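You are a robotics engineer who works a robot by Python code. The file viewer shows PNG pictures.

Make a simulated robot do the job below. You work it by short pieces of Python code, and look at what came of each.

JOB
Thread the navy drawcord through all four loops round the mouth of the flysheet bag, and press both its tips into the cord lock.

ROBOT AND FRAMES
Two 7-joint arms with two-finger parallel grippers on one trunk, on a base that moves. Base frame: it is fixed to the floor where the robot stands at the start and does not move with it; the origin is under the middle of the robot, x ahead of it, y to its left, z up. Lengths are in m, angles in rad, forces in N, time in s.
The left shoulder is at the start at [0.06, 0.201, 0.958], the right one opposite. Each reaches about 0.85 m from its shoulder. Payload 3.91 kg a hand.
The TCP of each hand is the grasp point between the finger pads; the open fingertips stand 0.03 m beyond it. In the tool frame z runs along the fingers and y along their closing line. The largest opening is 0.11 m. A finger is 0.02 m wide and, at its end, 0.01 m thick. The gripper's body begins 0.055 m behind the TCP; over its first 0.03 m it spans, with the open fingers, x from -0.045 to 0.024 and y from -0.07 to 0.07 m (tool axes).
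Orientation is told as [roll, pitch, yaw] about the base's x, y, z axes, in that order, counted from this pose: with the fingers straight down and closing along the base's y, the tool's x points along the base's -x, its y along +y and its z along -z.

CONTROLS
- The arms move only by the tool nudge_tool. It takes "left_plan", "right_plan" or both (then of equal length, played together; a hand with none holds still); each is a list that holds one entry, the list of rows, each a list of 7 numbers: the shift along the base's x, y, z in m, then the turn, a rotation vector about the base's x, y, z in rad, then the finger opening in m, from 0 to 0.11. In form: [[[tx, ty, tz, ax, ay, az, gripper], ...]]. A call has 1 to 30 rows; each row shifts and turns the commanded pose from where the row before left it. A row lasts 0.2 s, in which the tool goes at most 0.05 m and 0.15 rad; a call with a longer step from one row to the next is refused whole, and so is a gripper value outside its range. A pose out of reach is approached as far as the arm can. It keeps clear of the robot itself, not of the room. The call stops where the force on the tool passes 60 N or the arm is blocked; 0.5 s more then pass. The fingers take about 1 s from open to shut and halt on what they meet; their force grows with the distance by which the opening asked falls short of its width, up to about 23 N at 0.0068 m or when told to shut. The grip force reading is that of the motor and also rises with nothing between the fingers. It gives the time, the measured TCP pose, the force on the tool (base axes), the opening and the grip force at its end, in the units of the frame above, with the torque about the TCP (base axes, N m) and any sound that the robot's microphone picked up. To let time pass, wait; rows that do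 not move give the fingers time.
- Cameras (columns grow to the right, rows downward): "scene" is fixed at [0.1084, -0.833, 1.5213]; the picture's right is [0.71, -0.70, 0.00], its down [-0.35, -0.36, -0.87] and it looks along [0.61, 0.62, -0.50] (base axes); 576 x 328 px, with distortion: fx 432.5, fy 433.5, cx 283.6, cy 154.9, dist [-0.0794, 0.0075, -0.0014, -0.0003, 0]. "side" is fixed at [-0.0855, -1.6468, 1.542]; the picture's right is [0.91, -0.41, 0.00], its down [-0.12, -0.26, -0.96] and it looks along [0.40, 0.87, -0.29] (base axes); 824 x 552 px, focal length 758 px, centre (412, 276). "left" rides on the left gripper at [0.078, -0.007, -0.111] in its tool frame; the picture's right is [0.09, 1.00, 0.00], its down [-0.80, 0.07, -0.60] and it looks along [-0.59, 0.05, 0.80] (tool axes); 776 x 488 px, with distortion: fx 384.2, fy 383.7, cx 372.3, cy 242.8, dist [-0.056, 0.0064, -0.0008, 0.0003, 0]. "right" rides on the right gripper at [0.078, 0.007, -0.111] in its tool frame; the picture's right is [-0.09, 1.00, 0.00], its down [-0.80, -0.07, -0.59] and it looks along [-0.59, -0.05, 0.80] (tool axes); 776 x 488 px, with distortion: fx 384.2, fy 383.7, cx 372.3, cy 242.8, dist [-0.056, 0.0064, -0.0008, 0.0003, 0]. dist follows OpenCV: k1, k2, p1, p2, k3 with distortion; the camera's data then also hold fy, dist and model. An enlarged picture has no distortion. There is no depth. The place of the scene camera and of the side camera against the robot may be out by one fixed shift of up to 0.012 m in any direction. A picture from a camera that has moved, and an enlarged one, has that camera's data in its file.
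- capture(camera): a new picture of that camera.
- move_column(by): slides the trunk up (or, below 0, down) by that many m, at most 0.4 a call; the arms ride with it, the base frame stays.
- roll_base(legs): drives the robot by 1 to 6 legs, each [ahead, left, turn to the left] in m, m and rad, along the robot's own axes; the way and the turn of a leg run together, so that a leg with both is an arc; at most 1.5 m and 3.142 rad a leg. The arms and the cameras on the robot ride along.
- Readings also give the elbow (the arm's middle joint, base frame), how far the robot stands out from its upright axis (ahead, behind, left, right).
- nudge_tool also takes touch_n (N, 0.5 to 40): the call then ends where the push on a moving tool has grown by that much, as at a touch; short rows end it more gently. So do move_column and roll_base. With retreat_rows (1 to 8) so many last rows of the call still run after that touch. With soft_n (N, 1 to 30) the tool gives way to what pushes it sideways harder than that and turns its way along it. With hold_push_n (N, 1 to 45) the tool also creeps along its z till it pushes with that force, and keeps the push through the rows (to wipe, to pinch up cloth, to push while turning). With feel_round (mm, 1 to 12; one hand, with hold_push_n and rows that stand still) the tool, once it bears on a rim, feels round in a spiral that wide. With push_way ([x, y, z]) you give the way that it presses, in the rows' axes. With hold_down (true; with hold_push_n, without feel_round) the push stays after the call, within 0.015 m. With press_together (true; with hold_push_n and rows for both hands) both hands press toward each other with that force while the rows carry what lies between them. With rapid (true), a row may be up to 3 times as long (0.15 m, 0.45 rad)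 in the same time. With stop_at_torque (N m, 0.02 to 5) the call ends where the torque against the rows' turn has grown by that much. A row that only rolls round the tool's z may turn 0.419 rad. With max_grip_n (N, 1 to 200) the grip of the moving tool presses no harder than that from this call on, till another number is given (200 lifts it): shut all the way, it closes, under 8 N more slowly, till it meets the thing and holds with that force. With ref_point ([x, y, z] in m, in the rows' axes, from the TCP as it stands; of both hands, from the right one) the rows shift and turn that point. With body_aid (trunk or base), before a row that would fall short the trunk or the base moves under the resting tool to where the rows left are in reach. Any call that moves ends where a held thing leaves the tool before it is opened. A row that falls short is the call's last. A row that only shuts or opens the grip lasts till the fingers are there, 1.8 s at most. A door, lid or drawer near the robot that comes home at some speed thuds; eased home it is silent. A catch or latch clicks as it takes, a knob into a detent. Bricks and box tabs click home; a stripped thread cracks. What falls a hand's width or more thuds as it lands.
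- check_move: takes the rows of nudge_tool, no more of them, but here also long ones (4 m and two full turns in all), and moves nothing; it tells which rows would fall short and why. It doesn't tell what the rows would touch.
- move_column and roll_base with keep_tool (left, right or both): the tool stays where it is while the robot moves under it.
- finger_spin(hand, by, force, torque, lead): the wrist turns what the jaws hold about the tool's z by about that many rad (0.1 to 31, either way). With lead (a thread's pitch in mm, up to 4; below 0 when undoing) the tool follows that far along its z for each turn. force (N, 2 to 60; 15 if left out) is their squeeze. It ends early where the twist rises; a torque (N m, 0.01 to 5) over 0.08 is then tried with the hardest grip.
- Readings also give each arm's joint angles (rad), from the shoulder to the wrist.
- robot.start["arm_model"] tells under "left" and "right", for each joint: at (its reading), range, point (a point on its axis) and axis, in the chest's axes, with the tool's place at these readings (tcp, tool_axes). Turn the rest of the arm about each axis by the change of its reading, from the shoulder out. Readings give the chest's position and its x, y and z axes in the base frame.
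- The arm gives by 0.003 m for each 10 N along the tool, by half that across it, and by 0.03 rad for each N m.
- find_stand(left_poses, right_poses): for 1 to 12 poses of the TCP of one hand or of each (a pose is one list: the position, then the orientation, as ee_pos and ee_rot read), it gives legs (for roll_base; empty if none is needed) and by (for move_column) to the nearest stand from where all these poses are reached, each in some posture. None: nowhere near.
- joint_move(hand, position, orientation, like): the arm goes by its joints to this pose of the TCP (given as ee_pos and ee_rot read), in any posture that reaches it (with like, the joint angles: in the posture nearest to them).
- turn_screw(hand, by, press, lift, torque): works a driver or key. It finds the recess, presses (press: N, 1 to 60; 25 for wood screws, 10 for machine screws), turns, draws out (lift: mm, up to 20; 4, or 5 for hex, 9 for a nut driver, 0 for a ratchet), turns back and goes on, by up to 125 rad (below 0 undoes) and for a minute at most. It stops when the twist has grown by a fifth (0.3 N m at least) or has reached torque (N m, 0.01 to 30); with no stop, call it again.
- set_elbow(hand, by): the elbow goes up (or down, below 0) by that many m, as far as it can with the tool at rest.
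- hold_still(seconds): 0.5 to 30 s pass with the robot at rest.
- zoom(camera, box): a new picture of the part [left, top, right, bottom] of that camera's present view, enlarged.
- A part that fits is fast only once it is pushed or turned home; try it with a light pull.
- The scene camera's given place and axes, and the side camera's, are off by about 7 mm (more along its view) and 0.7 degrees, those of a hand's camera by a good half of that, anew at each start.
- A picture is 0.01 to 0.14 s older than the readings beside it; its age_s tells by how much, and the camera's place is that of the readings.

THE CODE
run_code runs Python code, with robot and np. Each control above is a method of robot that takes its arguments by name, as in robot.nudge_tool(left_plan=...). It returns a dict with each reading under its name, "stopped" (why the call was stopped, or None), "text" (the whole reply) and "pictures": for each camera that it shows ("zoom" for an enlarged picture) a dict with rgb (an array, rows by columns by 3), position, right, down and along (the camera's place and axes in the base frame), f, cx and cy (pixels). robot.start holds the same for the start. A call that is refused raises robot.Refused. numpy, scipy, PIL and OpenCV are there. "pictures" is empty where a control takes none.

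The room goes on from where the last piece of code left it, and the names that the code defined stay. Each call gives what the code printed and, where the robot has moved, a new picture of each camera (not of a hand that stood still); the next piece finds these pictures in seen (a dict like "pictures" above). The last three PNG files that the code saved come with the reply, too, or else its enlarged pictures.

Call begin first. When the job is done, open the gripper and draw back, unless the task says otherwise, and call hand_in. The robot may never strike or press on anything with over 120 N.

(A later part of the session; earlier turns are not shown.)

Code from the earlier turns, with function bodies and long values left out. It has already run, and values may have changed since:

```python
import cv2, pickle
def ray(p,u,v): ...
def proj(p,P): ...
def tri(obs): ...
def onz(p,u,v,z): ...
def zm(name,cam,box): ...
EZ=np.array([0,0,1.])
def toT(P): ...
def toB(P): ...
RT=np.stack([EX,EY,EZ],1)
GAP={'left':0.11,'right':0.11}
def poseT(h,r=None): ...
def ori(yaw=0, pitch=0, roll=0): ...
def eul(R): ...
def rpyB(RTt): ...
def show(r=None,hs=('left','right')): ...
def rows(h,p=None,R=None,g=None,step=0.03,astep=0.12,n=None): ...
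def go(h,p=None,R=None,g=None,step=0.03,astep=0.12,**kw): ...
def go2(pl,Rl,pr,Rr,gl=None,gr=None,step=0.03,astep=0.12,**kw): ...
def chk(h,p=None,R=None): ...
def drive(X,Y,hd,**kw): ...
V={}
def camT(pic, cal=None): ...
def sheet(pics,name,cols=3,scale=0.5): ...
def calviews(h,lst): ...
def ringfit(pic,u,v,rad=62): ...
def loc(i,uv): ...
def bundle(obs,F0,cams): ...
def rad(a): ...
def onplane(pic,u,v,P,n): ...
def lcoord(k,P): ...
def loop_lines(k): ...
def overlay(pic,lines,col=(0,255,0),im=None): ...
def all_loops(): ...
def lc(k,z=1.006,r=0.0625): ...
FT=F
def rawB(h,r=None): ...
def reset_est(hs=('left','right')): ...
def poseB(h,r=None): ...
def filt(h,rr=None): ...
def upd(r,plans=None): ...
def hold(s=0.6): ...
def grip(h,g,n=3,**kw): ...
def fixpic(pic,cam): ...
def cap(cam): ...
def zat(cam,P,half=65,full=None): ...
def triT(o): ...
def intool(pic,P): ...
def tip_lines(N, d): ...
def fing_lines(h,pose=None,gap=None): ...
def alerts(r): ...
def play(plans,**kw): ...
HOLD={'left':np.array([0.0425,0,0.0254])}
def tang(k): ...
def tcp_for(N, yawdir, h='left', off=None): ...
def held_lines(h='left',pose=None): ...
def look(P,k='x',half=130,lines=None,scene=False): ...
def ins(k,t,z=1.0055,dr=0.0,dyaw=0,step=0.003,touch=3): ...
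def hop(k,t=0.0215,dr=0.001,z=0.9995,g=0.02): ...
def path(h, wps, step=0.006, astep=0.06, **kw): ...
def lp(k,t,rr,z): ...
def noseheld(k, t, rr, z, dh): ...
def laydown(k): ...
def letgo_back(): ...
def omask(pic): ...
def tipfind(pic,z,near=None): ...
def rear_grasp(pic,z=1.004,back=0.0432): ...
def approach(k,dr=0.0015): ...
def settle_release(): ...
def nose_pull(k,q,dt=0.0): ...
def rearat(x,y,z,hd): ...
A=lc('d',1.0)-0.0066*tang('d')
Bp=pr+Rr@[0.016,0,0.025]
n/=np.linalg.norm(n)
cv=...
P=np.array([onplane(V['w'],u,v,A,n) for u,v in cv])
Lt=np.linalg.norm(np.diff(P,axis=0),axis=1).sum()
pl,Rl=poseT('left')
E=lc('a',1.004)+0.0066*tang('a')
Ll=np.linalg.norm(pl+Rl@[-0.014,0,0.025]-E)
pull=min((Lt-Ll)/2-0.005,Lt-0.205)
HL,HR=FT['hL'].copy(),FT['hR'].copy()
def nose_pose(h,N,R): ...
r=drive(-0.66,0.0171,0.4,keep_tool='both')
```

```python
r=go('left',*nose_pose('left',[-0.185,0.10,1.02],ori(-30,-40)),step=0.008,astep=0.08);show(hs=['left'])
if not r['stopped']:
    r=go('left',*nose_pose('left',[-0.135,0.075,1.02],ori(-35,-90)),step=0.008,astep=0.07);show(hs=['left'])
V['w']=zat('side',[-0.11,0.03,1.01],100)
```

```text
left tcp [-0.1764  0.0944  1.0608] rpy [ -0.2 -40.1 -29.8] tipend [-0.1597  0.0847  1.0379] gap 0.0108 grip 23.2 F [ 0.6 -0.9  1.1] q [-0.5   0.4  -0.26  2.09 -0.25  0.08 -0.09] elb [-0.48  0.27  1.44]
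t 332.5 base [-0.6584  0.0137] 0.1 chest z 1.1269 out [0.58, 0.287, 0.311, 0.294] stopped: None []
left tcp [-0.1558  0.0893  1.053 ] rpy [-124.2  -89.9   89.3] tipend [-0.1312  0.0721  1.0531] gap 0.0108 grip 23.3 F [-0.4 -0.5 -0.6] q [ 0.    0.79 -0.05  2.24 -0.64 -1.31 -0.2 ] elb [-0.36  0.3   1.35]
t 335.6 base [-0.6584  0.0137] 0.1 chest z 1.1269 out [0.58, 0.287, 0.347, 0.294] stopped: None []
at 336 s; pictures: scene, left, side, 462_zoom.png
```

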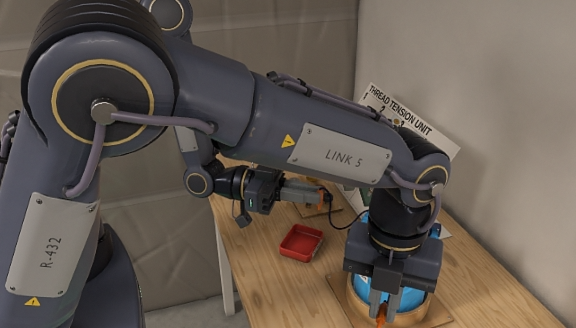

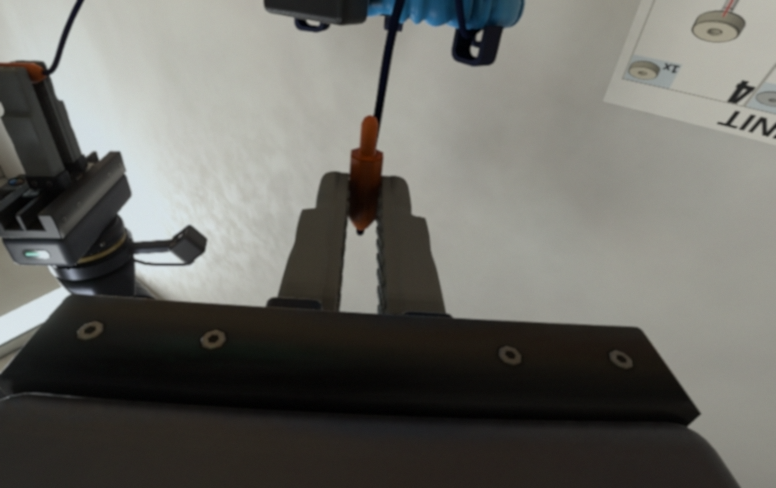

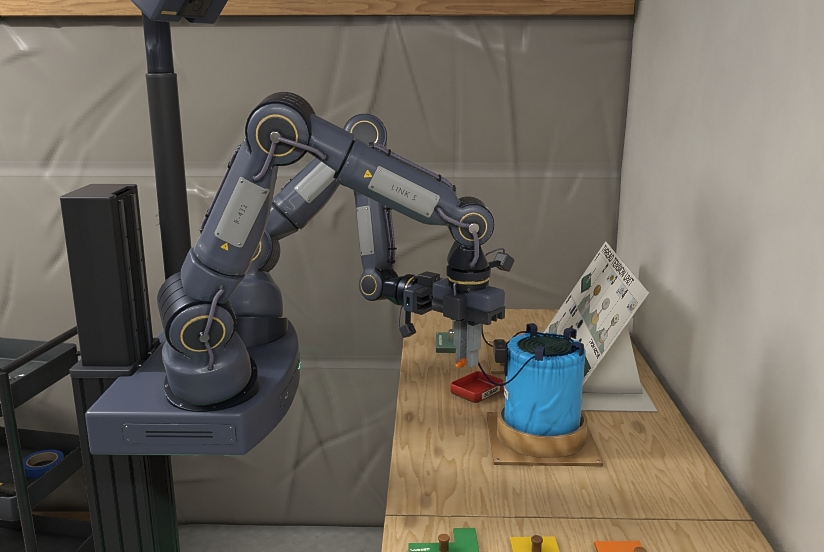

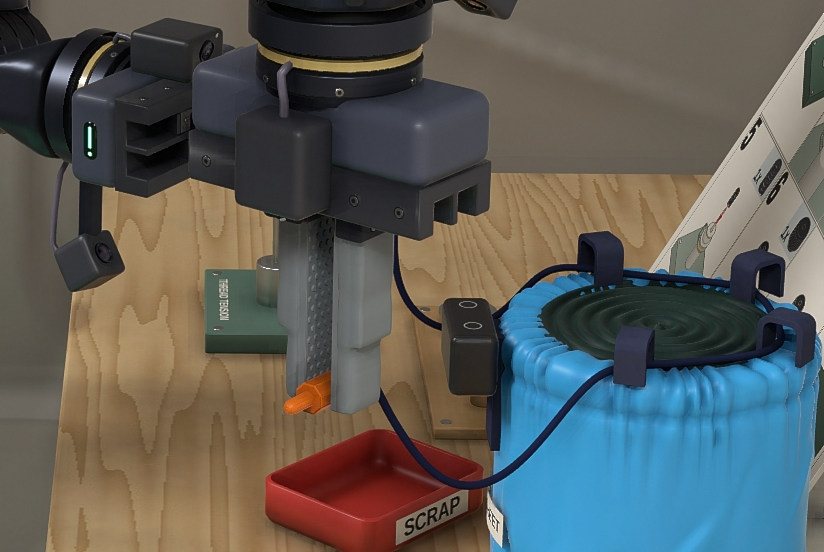

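```python
r=go('right',*nose_pose('right',[-0.15,-0.175,1.02],ori(-120,45)),step=0.008,astep=0.08);show(hs=['right'])
if not r['stopped']:
    r=go('right',*nose_pose('right',[-0.125,-0.14,0.995],ori(-112,90)),step=0.008,astep=0.07);show(hs=['right'])
V['w']=zat('side',[-0.09,0.0,1.01],100)
```

```text
right tcp [-0.148  -0.1706  1.0597] rpy [   0.2   45.2 -119.9] tipend [-0.1373 -0.1522  1.0385] gap 0.011 grip 23.1 F [-0.3  0.9 -0.3] q [ 0.2   0.42 -0.    1.82  0.68  0.7   1.33] elb [-0.46 -0.32  1.41]
t 338.2 base [-0.6584  0.0137] 0.1 chest z 1.1269 out [0.548, 0.287, 0.346, 0.398] stopped: None []
right tcp [-0.1344 -0.163   1.0257] rpy [ -25.8   89.9 -137.9] tipend [-0.1231 -0.1352  1.0257] gap 0.011 grip 22.8 F [-0.4  0.1 -0.5] q [0.69 0.88 0.31 1.69 1.17 1.16 0.54] elb [-0.4  -0.41  1.27]
t 341.0 base [-0.6584  0.0137] 0.1 chest z 1.1269 out [0.555, 0.287, 0.346, 0.506] stopped: None []
at 341 s; pictures: scene, right, left, side, 467_zoom.png
```

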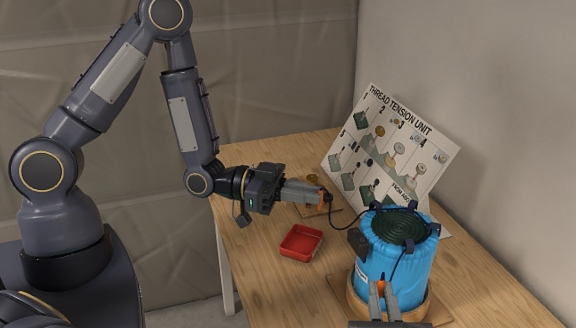

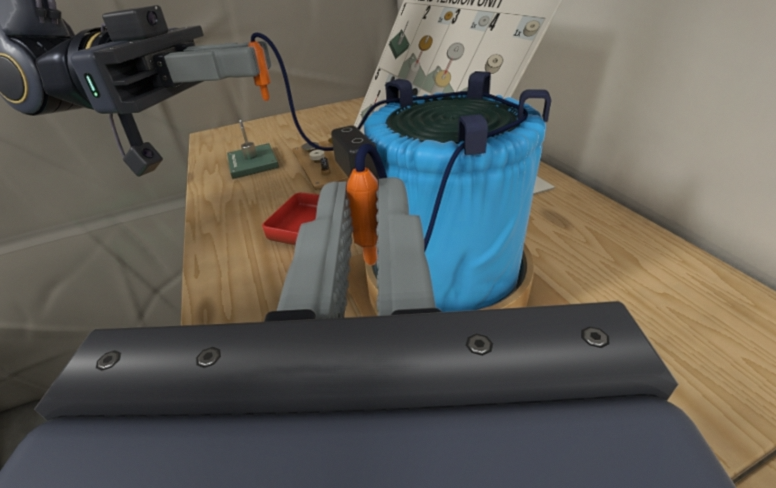

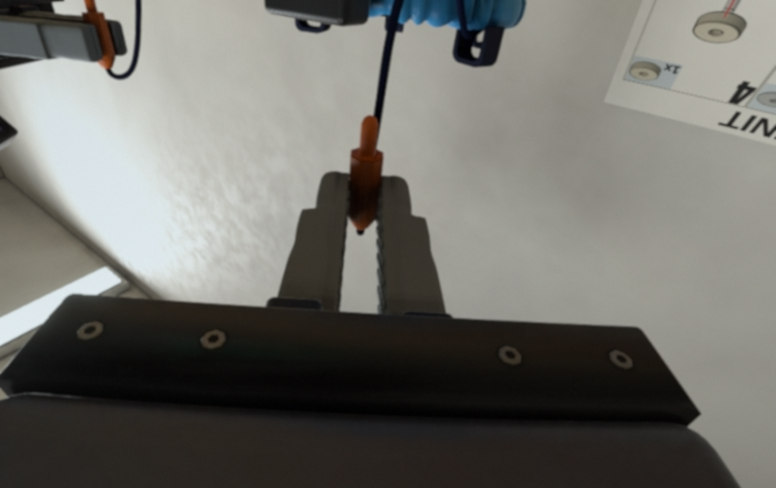

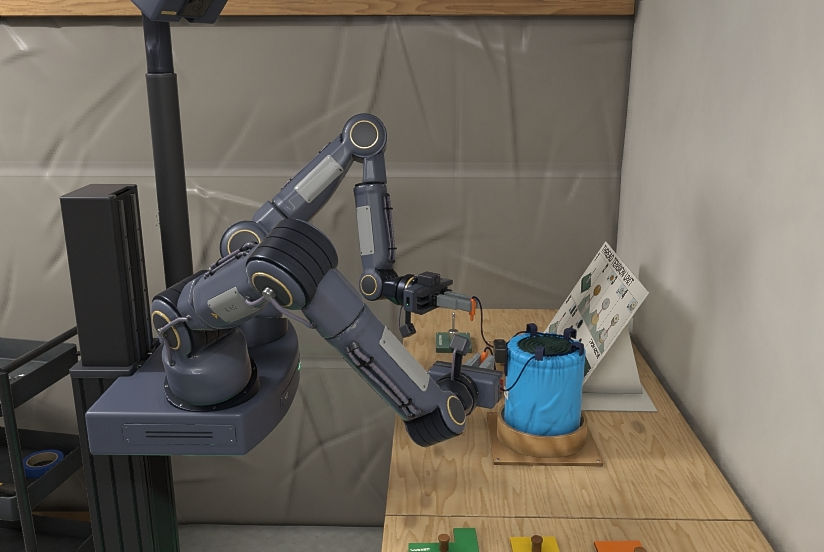

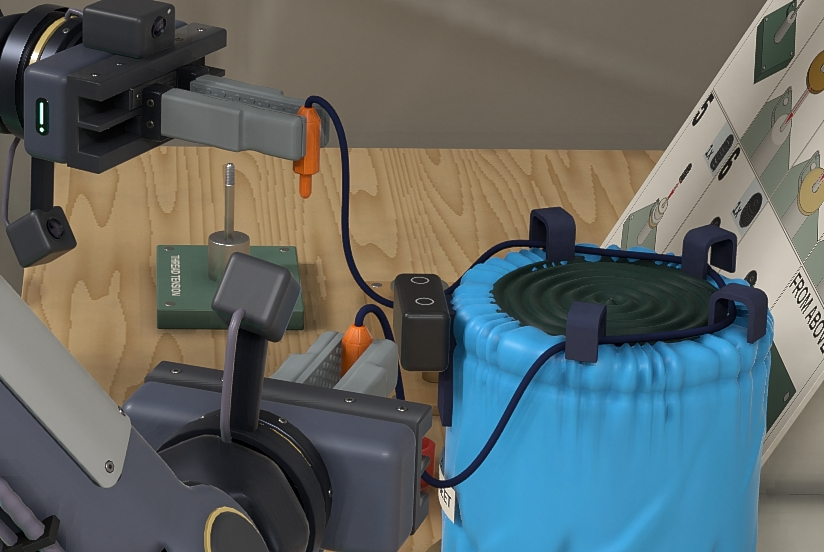

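```python
RL=ori(3,-90)
r=path('left',[nose_pose('left',[-0.115,0.04,1.022],ori(-5,-90)),nose_pose('left',HL+[0,0,0.02],RL),nose_pose('left',HL+[0,0,0.008],RL)],step=0.005,astep=0.06,touch_n=5);show(hs=['left'])
def crop(pic,P,w=0.045,lines=None,size=(776,488)):
    c=camT(pic);u,v=proj(c,P);d=(np.array(P)-c['position'])@c['along'];hw=w*c['f']/d;s=size[0]/(2*hw)
    M=np.array([[s,0,size[0]/2-s*u],[0,s,size[1]/2-s*v]])
    q=dict(pic);q['rgb']=cv2.warpAffine(np.ascontiguousarray(pic['rgb']),M,size,flags=cv2.INTER_CUBIC)
    q['f']=pic['f']*s;q['cx']=s*pic['cx']+M[0,2];q['cy']=s*pic['cy']+M[1,2]
    return q
def ringl(H,r=0.0037): return [np.array([H+r*rad(a) for a in range(0,361,15)])]
def four(P,lines,name='a.png',w=0.045):
    out={}
    for cam,half in (('left',110),('right',65),('side',68),('scene',48)):
        out[cam]=crop(zat(cam,P,half),P,w)
    sheet([overlay(p,lines) for p in out.values()],name,2,1.0)
    return out
Q=four(HL+[0,0,0.018],held_lines('left')+ringl(HL)+ringl(HR))
```

```text
left tcp [-0.1103  0.0152  1.042 ] rpy [ 89.1 -89.8 -86.1] tipend [-0.0804  0.0168  1.042 ] gap 0.0108 grip 22.9 F [-0.4 -0.4  0.6] q [-0.35  1.1   0.23  1.96  0.49 -1.61 -0.58] elb [-0.32  0.17  1.3 ]
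t 345.9 base [-0.6584  0.0137] 0.1 chest z 1.1261 out [0.579, 0.287, 0.291, 0.506] stopped: None []
at 346 s; pictures: scene, right, left, side, a.png
```

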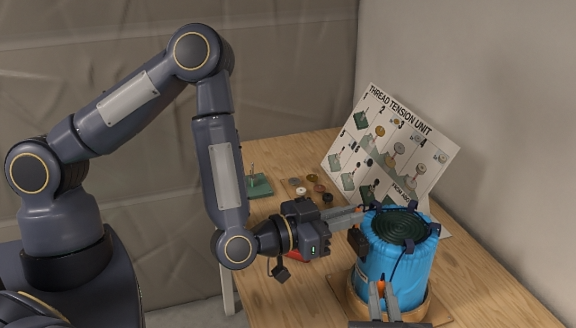

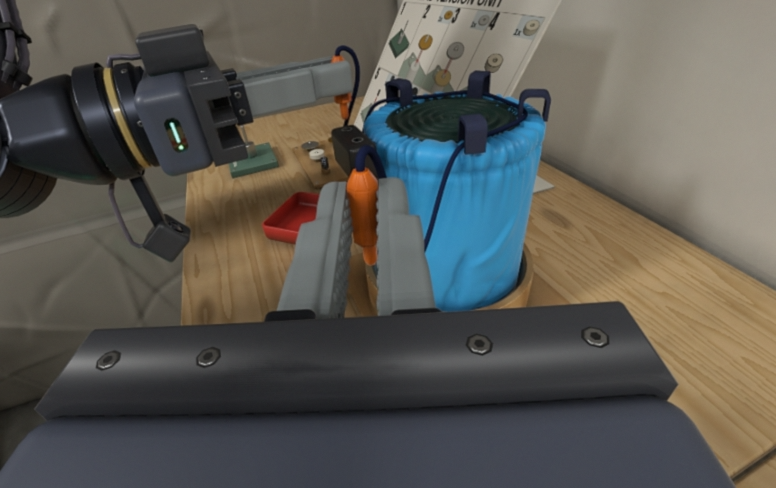

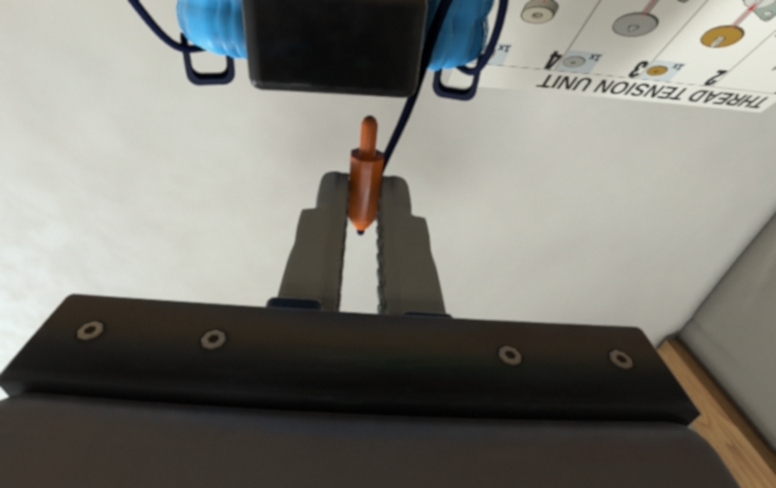

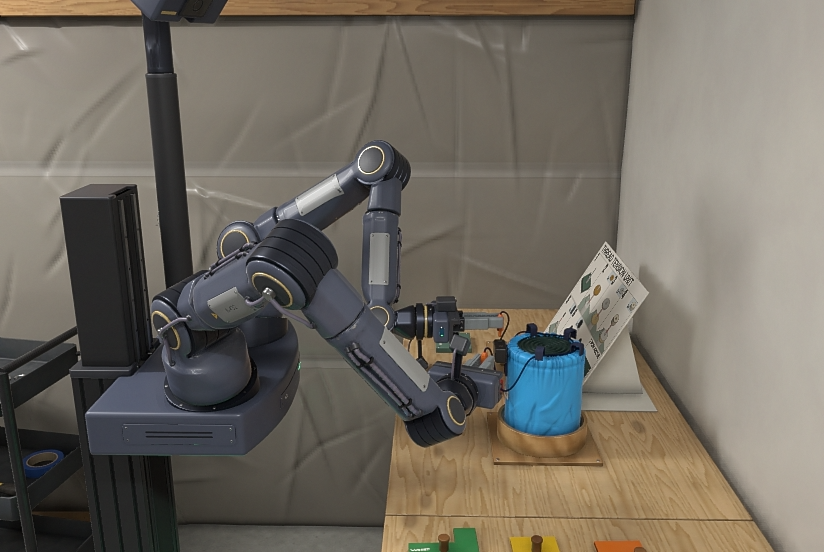

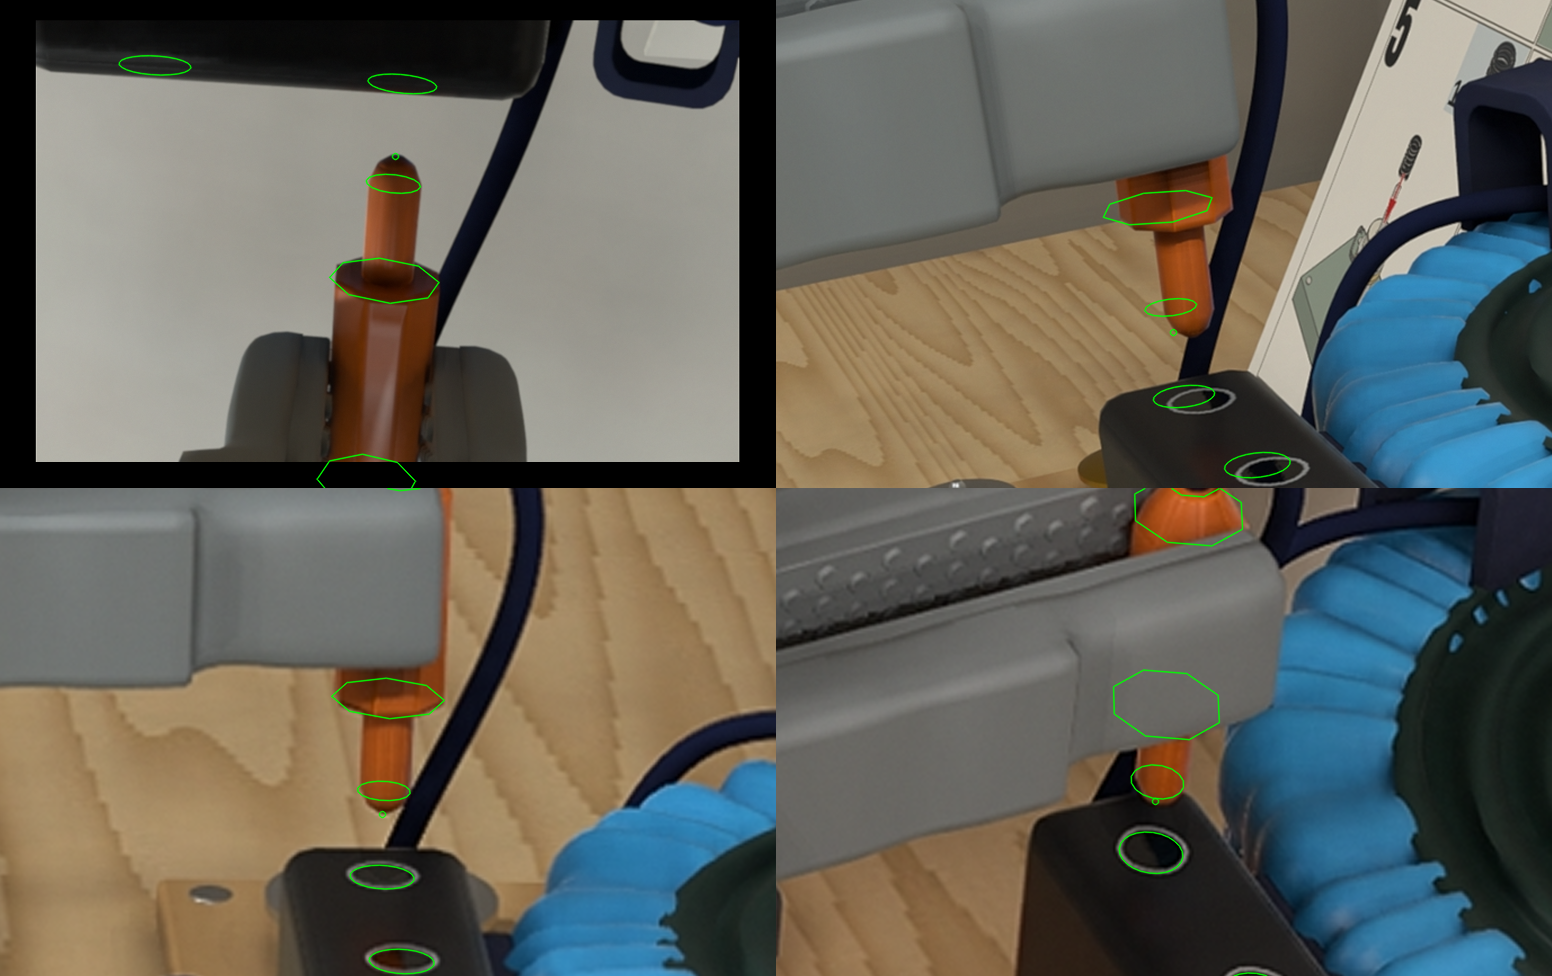

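```python
p,R=poseT('left')
r=go('left',p+[0,0,-0.0225],step=0.001,touch_n=5);show(hs=['left'])
p,R=poseT('left');print('nose depth',HL[2]-(p+R@HOLD['left'])[2],r['left_moment'])
Q=four(HL+[0,0,0.012],ringl(HR))
```

```text
STOPPED stopped in row 20 (left hand): the force on the tool changed by as much as was asked; the commanded pose now lies on the row's line, as far along as the tool got
left tcp [-0.1096  0.0145  1.0257] rpy [ 83.  -89.5 -79.9] tipend [-0.0797  0.0161  1.0257] gap 0.0108 grip 23.1 F [ 0.2  1.6 -0.1] q [-0.34  1.16  0.23  1.94  0.46 -1.63 -0.57] elb [-0.31  0.17  1.29]
t 350.3 base [-0.6584  0.0137] 0.1 chest z 1.1264 out [0.58, 0.287, 0.29, 0.506] stopped: stopped in row 20 (left hand): the force on the tool changed by as much as was asked; the commanded pose now lies on the row's line, as far along as the tool got []
nose depth 0.008579007280465012 [0.03, -0.04, 0.02]
at 350 s; pictures: scene, left, side, a.png
```

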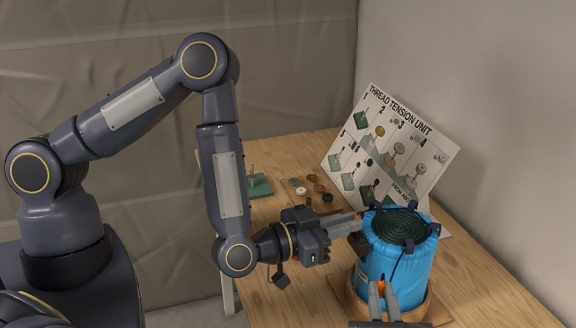

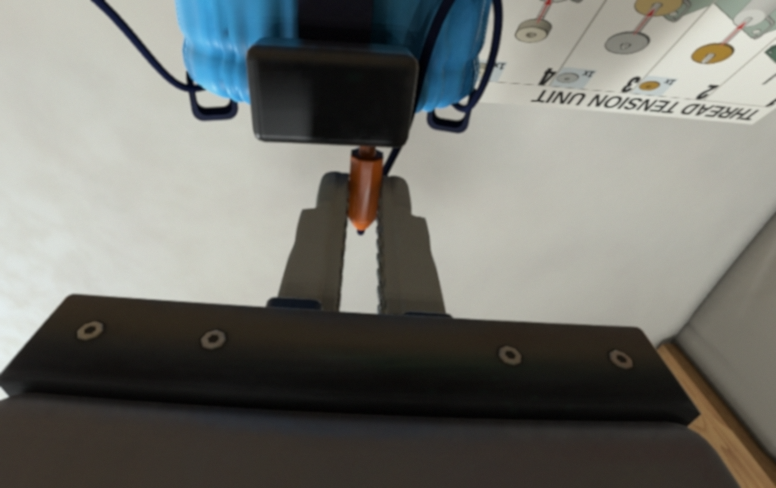

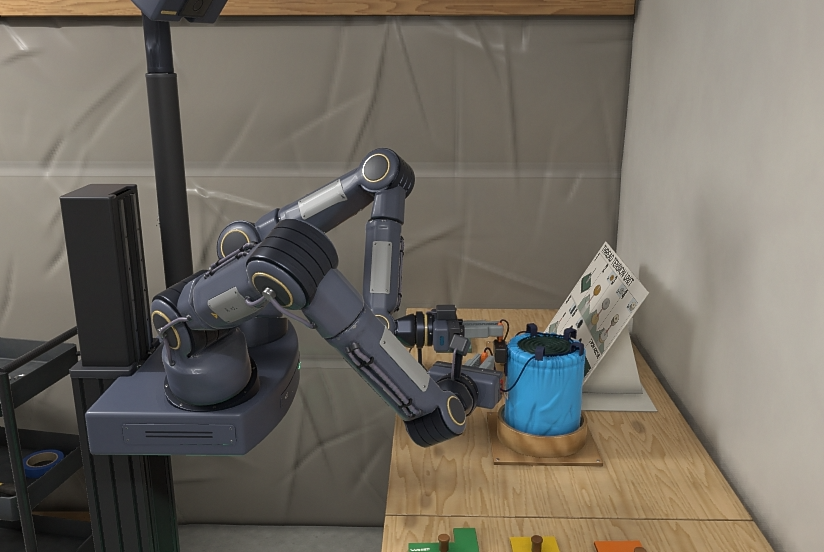

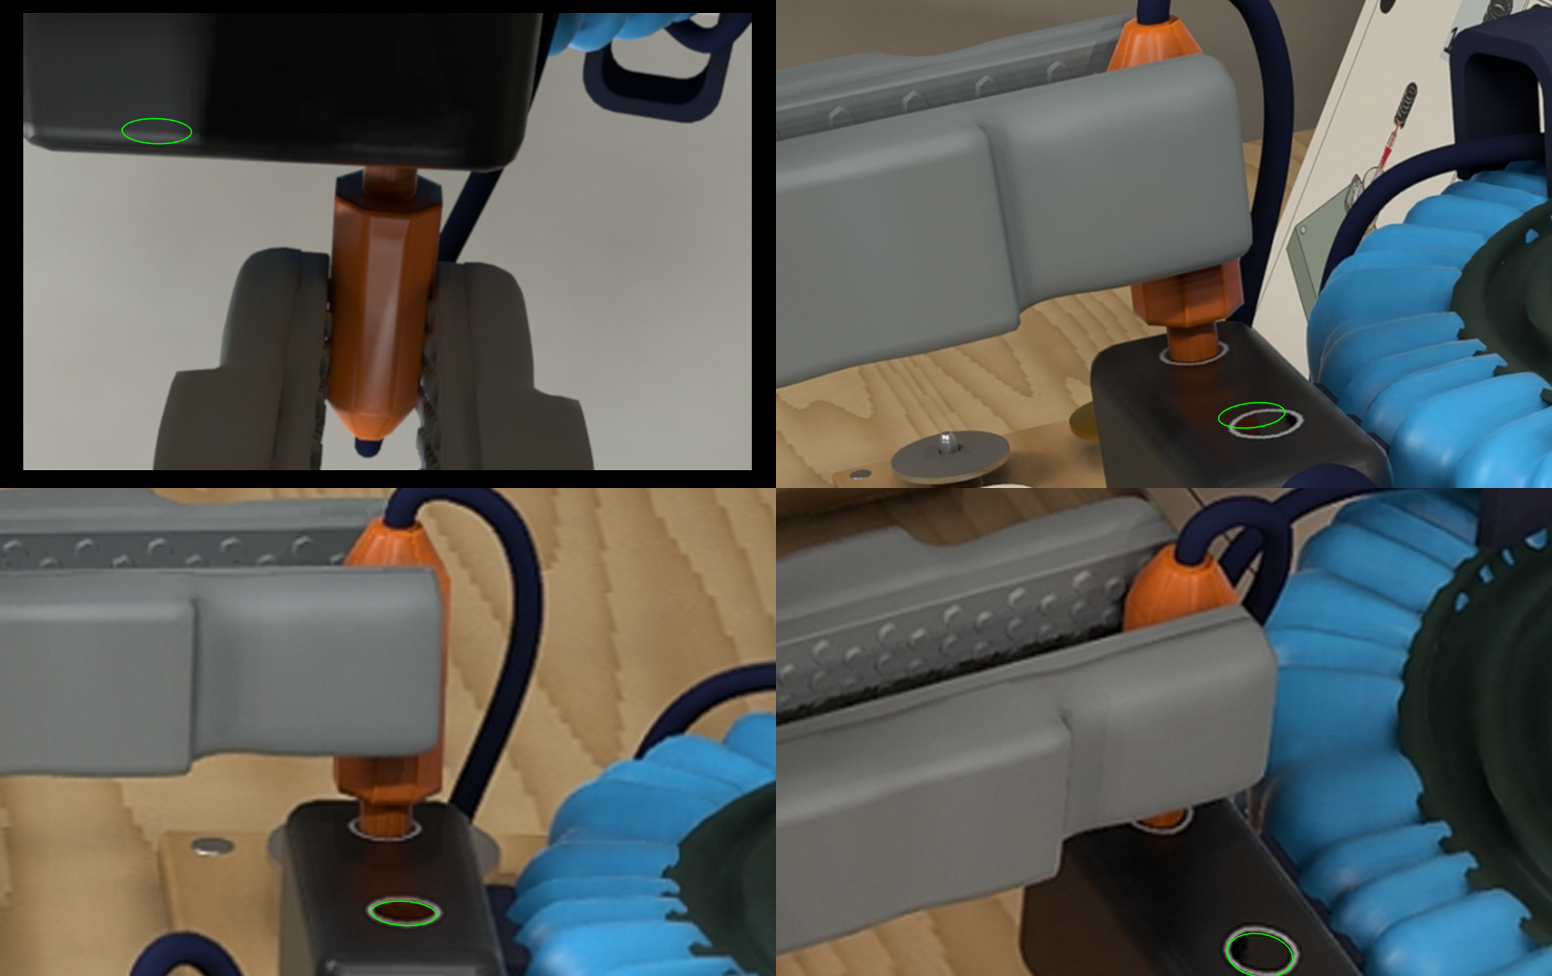

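```python
p,R=poseT('left')
r=go('left',p+[0,0,-0.009],step=0.0005,touch_n=20);show(hs=['left']);print(r['text'][-700:])
p,R=poseT('left');print('nose depth',HL[2]-(p+R@HOLD['left'])[2],r['left_moment'])
Q=four(HL+[0,0,0.012],[])
```

```text
>> heard: snap
left tcp [-0.1098  0.015   1.0211] rpy [ 147.7  -89.3 -144.6] tipend [-0.0798  0.0166  1.0214] gap 0.0108 grip 23.3 F [-2.9  3.5  8.7] q [-0.34  1.18  0.22  1.93  0.45 -1.65 -0.56] elb [-0.31  0.17  1.28]
t 354.3 base [-0.6584  0.0137] 0.1 chest z 1.1277 out [0.579, 0.287, 0.29, 0.506] stopped: None [('heard', 'snap')]

left_elbow: [0.4936, -0.2568, 1.2818]
right_ee_pos: [0.5038, -0.6279, 1.0257]
right_ee_rot: [-0.185, 1.565, -2.589]
right_wrist_force: [0.3, -0.3, -0.1]
right_moment: [-0.01, 0.0, 0.0]
right_finger_gap: 0.011
right_grasp_force: 23.0
right_joint angles: [0.689, 0.878, 0.312, 1.689, 1.166, 1.157, 0.543]
right_elbow: [0.1576, -0.7377, 1.2711]
left joints allow a turn about the tool's z of: [3.316, -4.712]
trunk travel left (down, up): [-0.571, 0.019]
robot x, y, heading: [0.1089, -0.2414, -0.447]
stands out: [0.579, 0.287, 0.29, 0.506]
chest position: [0.1116, -0.2393, 1.1277]
chest axes: [[0.9022, -0.4314, -0.0016], [0.4314, 0.9022, 0.0008], [0.0011, -0.0014, 1.0]]
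heard: snap
stops so far: 1
nose depth 0.012875464479169096 [0.02, -0.17, 0.05]
at 354 s; pictures: scene, right, left, side, a.png
```

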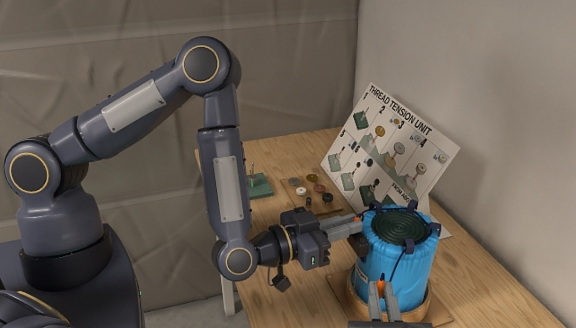

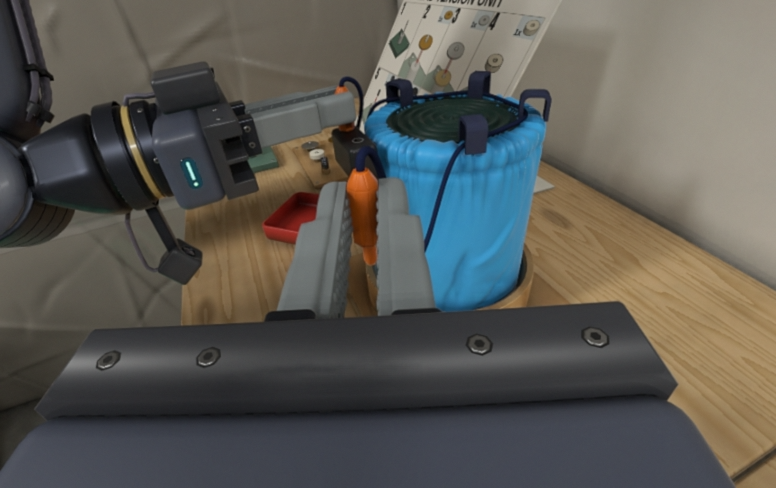

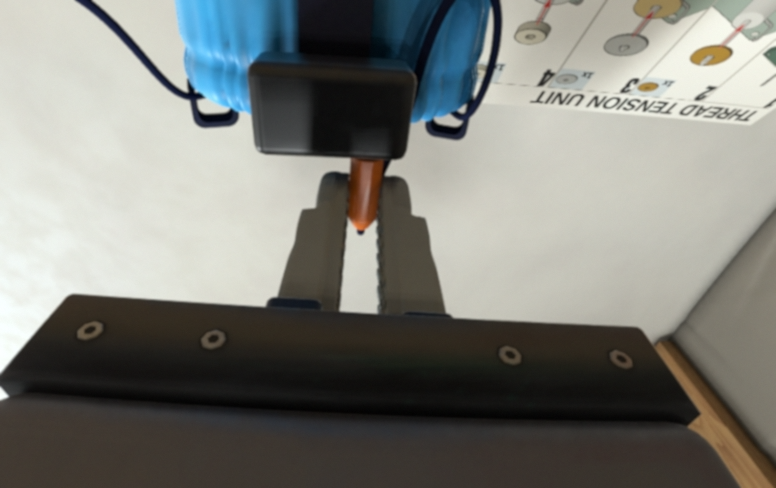

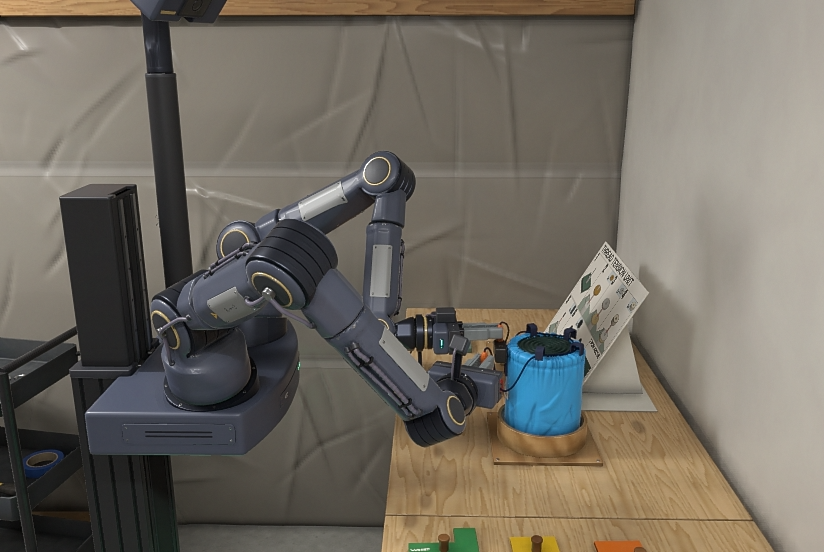

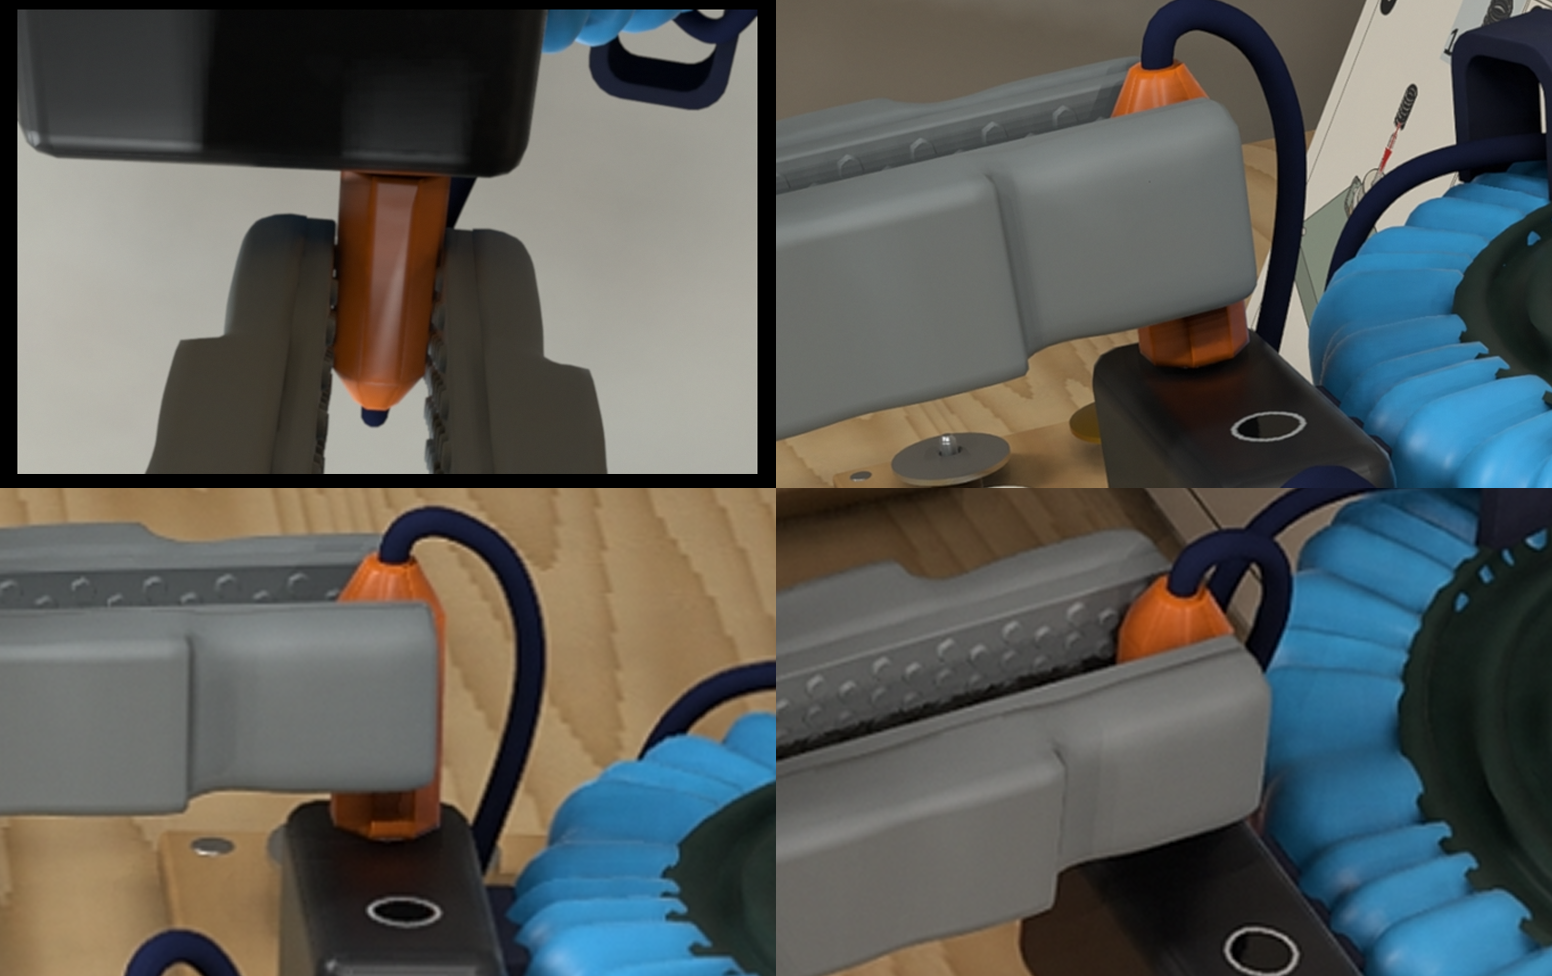

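```python
def dz(h,d,n=2):
    r=play({h:[[0,0,d/n,0,0,0,GAP[h]]]*n+[[0,0,0,0,0,0,GAP[h]]]*3})
    F=np.array(r[h+'_wrist_force'])@RT;print('dz',d,'z',r[h+'_ee_pos'][2],'F',F.round(1));return F
F=dz('left',-0.002)
a=crop(zat('side',HL,68),HL+[0,0,0.008],0.025)
F=dz('left',0.004,4)
for i in range(8):
    if F[2]<-1.5: break
    F=dz('left',0.0007)
b=crop(zat('side',HL,68),HL+[0,0,0.008],0.025)
sheet([a,b],'a.png',2,1.0)
```

```text
dz -0.002 z 1.0186 F [-1.8  3.3 11. ]
dz 0.004 z 1.0189 F [0.1 1.7 2.1]
dz 0.0007 z 1.0203 F [-1.3 -1.2 -2.9]
at 359 s; pictures: scene, right, left, side, a.png
```

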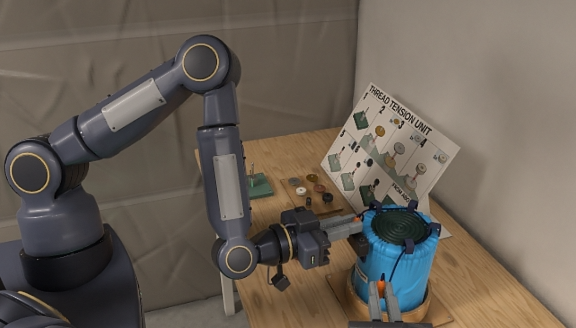

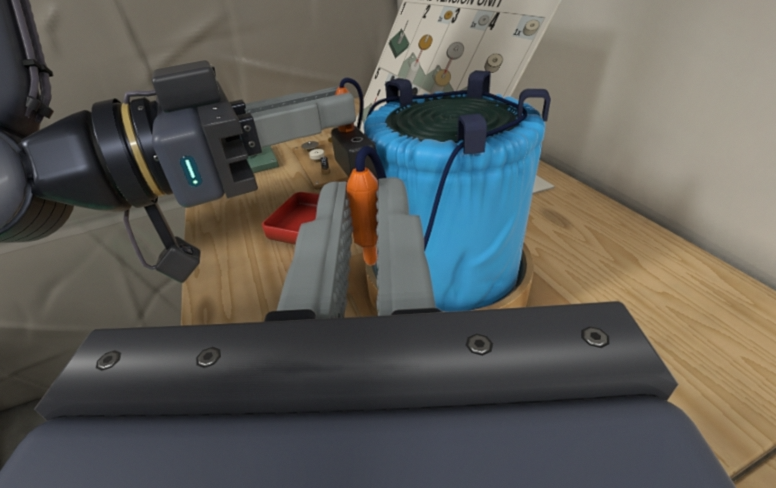

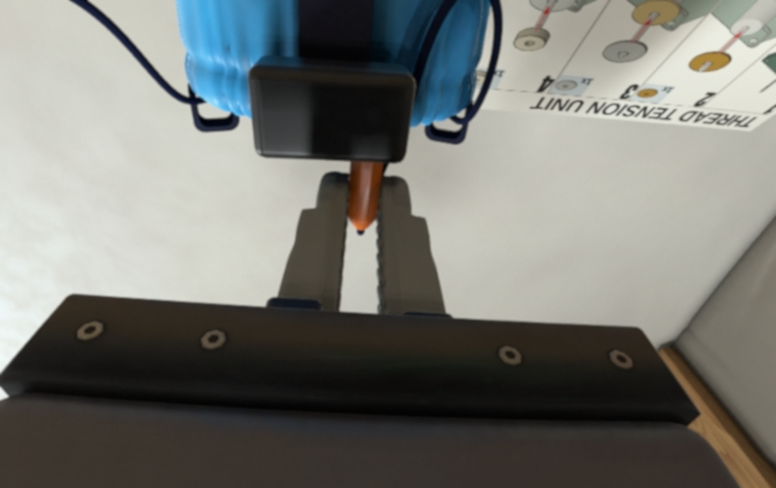

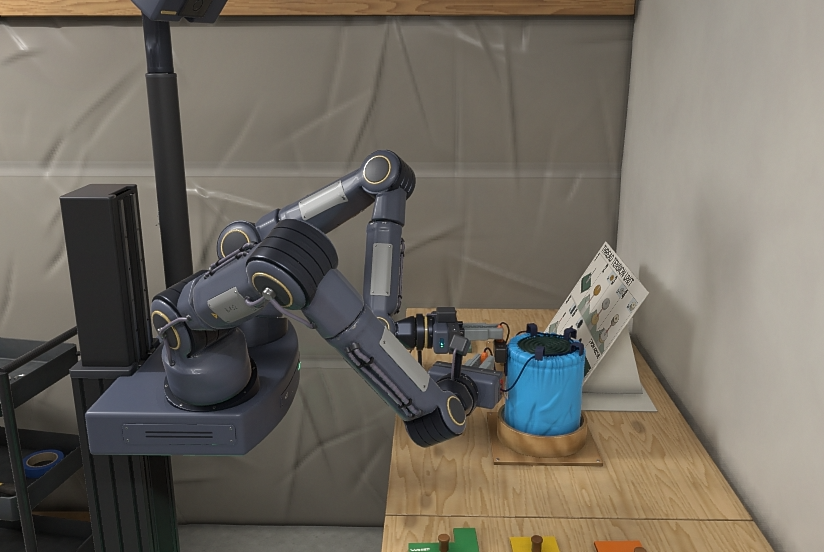

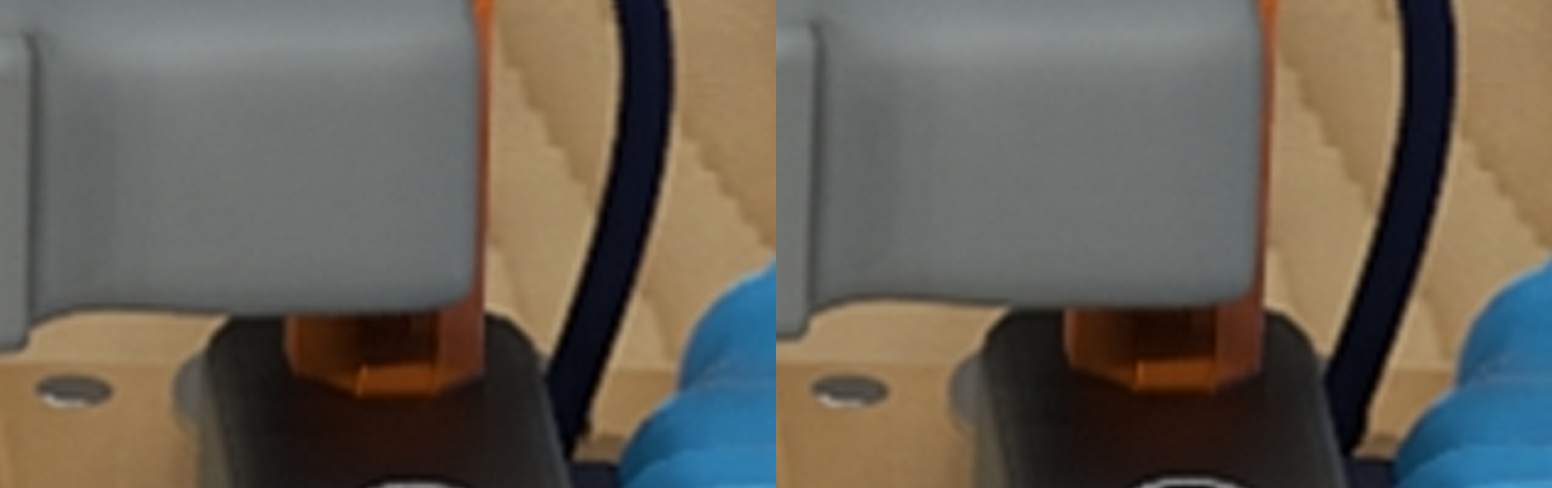

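```python
F=dz('left',-0.0012)
r=grip('left',0.024,4);reset_est(['left'])
p,R=poseT('left')
r=go('left',p-0.03*R[:,2]+[0,0,0.002],step=0.005,touch_n=4)
r=go('left',[-0.20,0.10,1.09],ori(-30,-60),step=0.01,astep=0.07);show(hs=['left'])
V['w']=zat('side',[-0.05,0.0,1.01],80)
```

```text
dz -0.0012 z 1.0201 F [-2.1 -0.2  2.4]
left tcp [-0.2004  0.0997  1.0896] rpy [ -0.1 -60.  -29.9] tipend [-0.178   0.0867  1.0746] gap 0.0238 grip 0.2 F [ 0.8 -0.2  0.3] q [ 0.06  0.3   0.3   2.35 -0.   -0.4  -0.5 ] elb [-0.5   0.33  1.43]
t 366.8 base [-0.6584  0.0137] 0.1 chest z 1.1272 out [0.555, 0.287, 0.387, 0.506] stopped: None []
at 367 s; pictures: scene, right, left, side, 512_zoom.png
```

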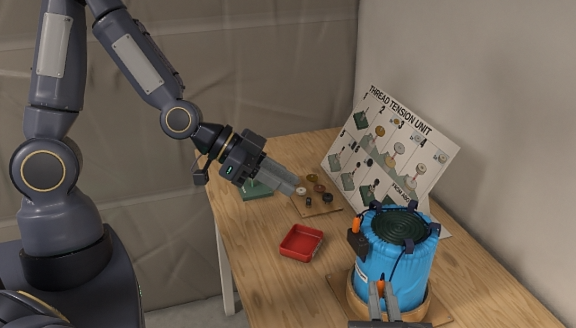

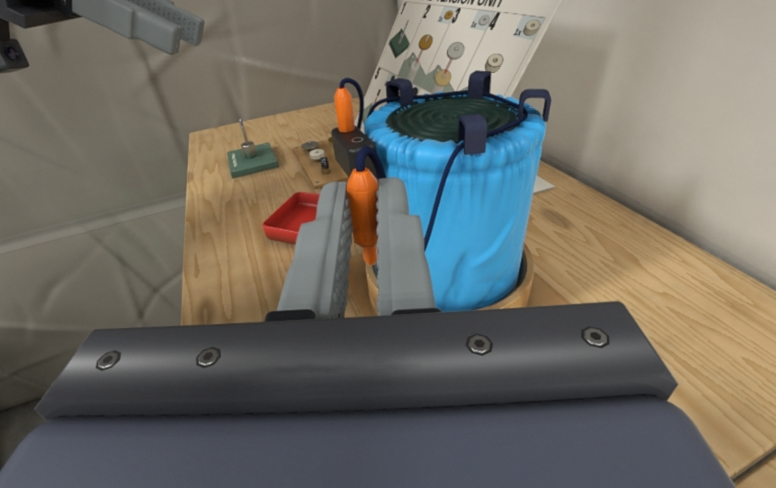

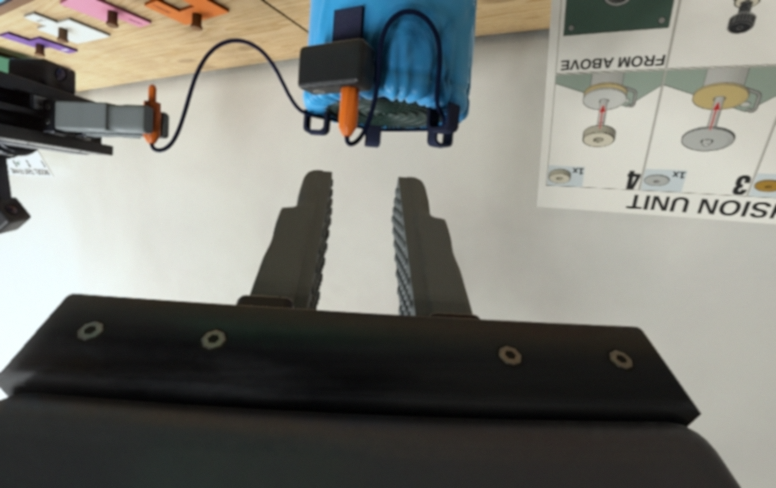

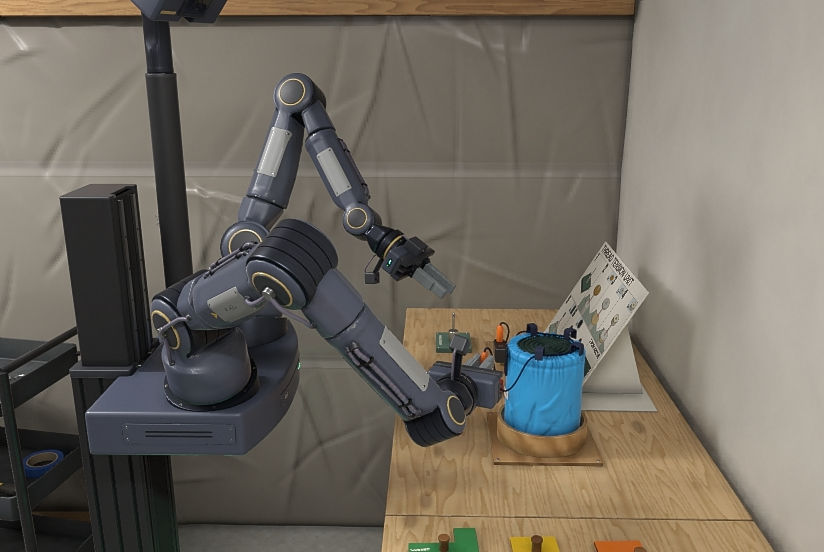

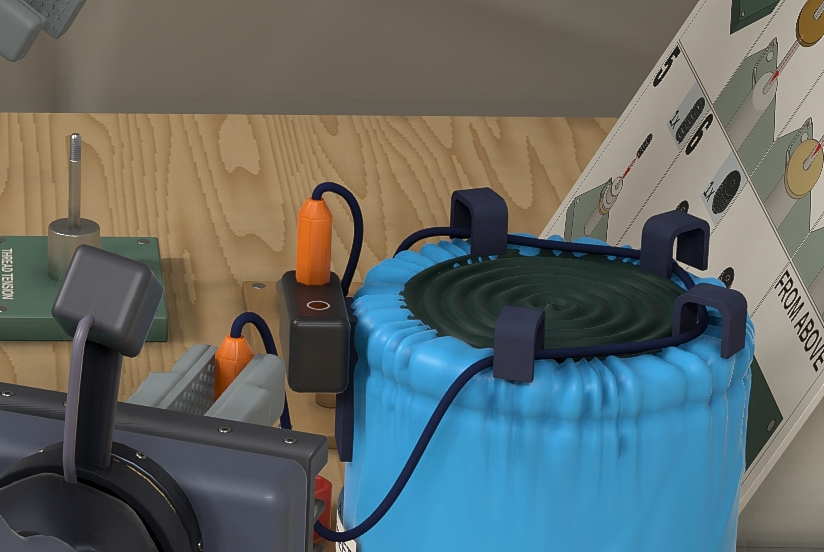

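```python
RR=ori(-140,90)
chk('right',*nose_pose('right',HR+[0,0,0.008],RR))
r=path('right',[nose_pose('right',[-0.122,-0.085,1.012],ori(-138,90)),nose_pose('right',[-0.095,-0.04,1.013],RR)],step=0.006,astep=0.06,touch_n=5);show(hs=['right'])
if not r['stopped']:
    r=go('right',*nose_pose('right',HR+[0,0,0.008],RR),step=0.004,touch_n=4);show(hs=['right'])
Q=four(HR+[0,0,0.018],held_lines('right')+ringl(HR))
```

```text
every row is in reach
right tcp [-0.1143 -0.0557  1.0446] rpy [ 63.2  89.9 -76.8] tipend [-0.0913 -0.0364  1.0446] gap 0.011 grip 23.2 F [-0.2  0.2 -0.4] q [ 0.53  0.92  0.52  2.06  2.27  0.89 -0.38] elb [-0.37 -0.38  1.27]
t 371.9 base [-0.6584  0.0137] 0.1 chest z 1.127 out [0.578, 0.287, 0.388, 0.479] stopped: None []
right tcp [-0.1038 -0.0254  1.0405] rpy [ 63.1  89.9 -76.9] tipend [-0.0808 -0.0061  1.0405] gap 0.011 grip 23.2 F [-0.6  0.7  0.2] q [ 0.45  0.98  0.52  2.02  2.37  0.9  -0.44] elb [-0.34 -0.36  1.26]
t 374.1 base [-0.6584  0.0137] 0.1 chest z 1.127 out [0.589, 0.287, 0.388, 0.457] stopped: None []
at 374 s; pictures: scene, right, side, a.png
```

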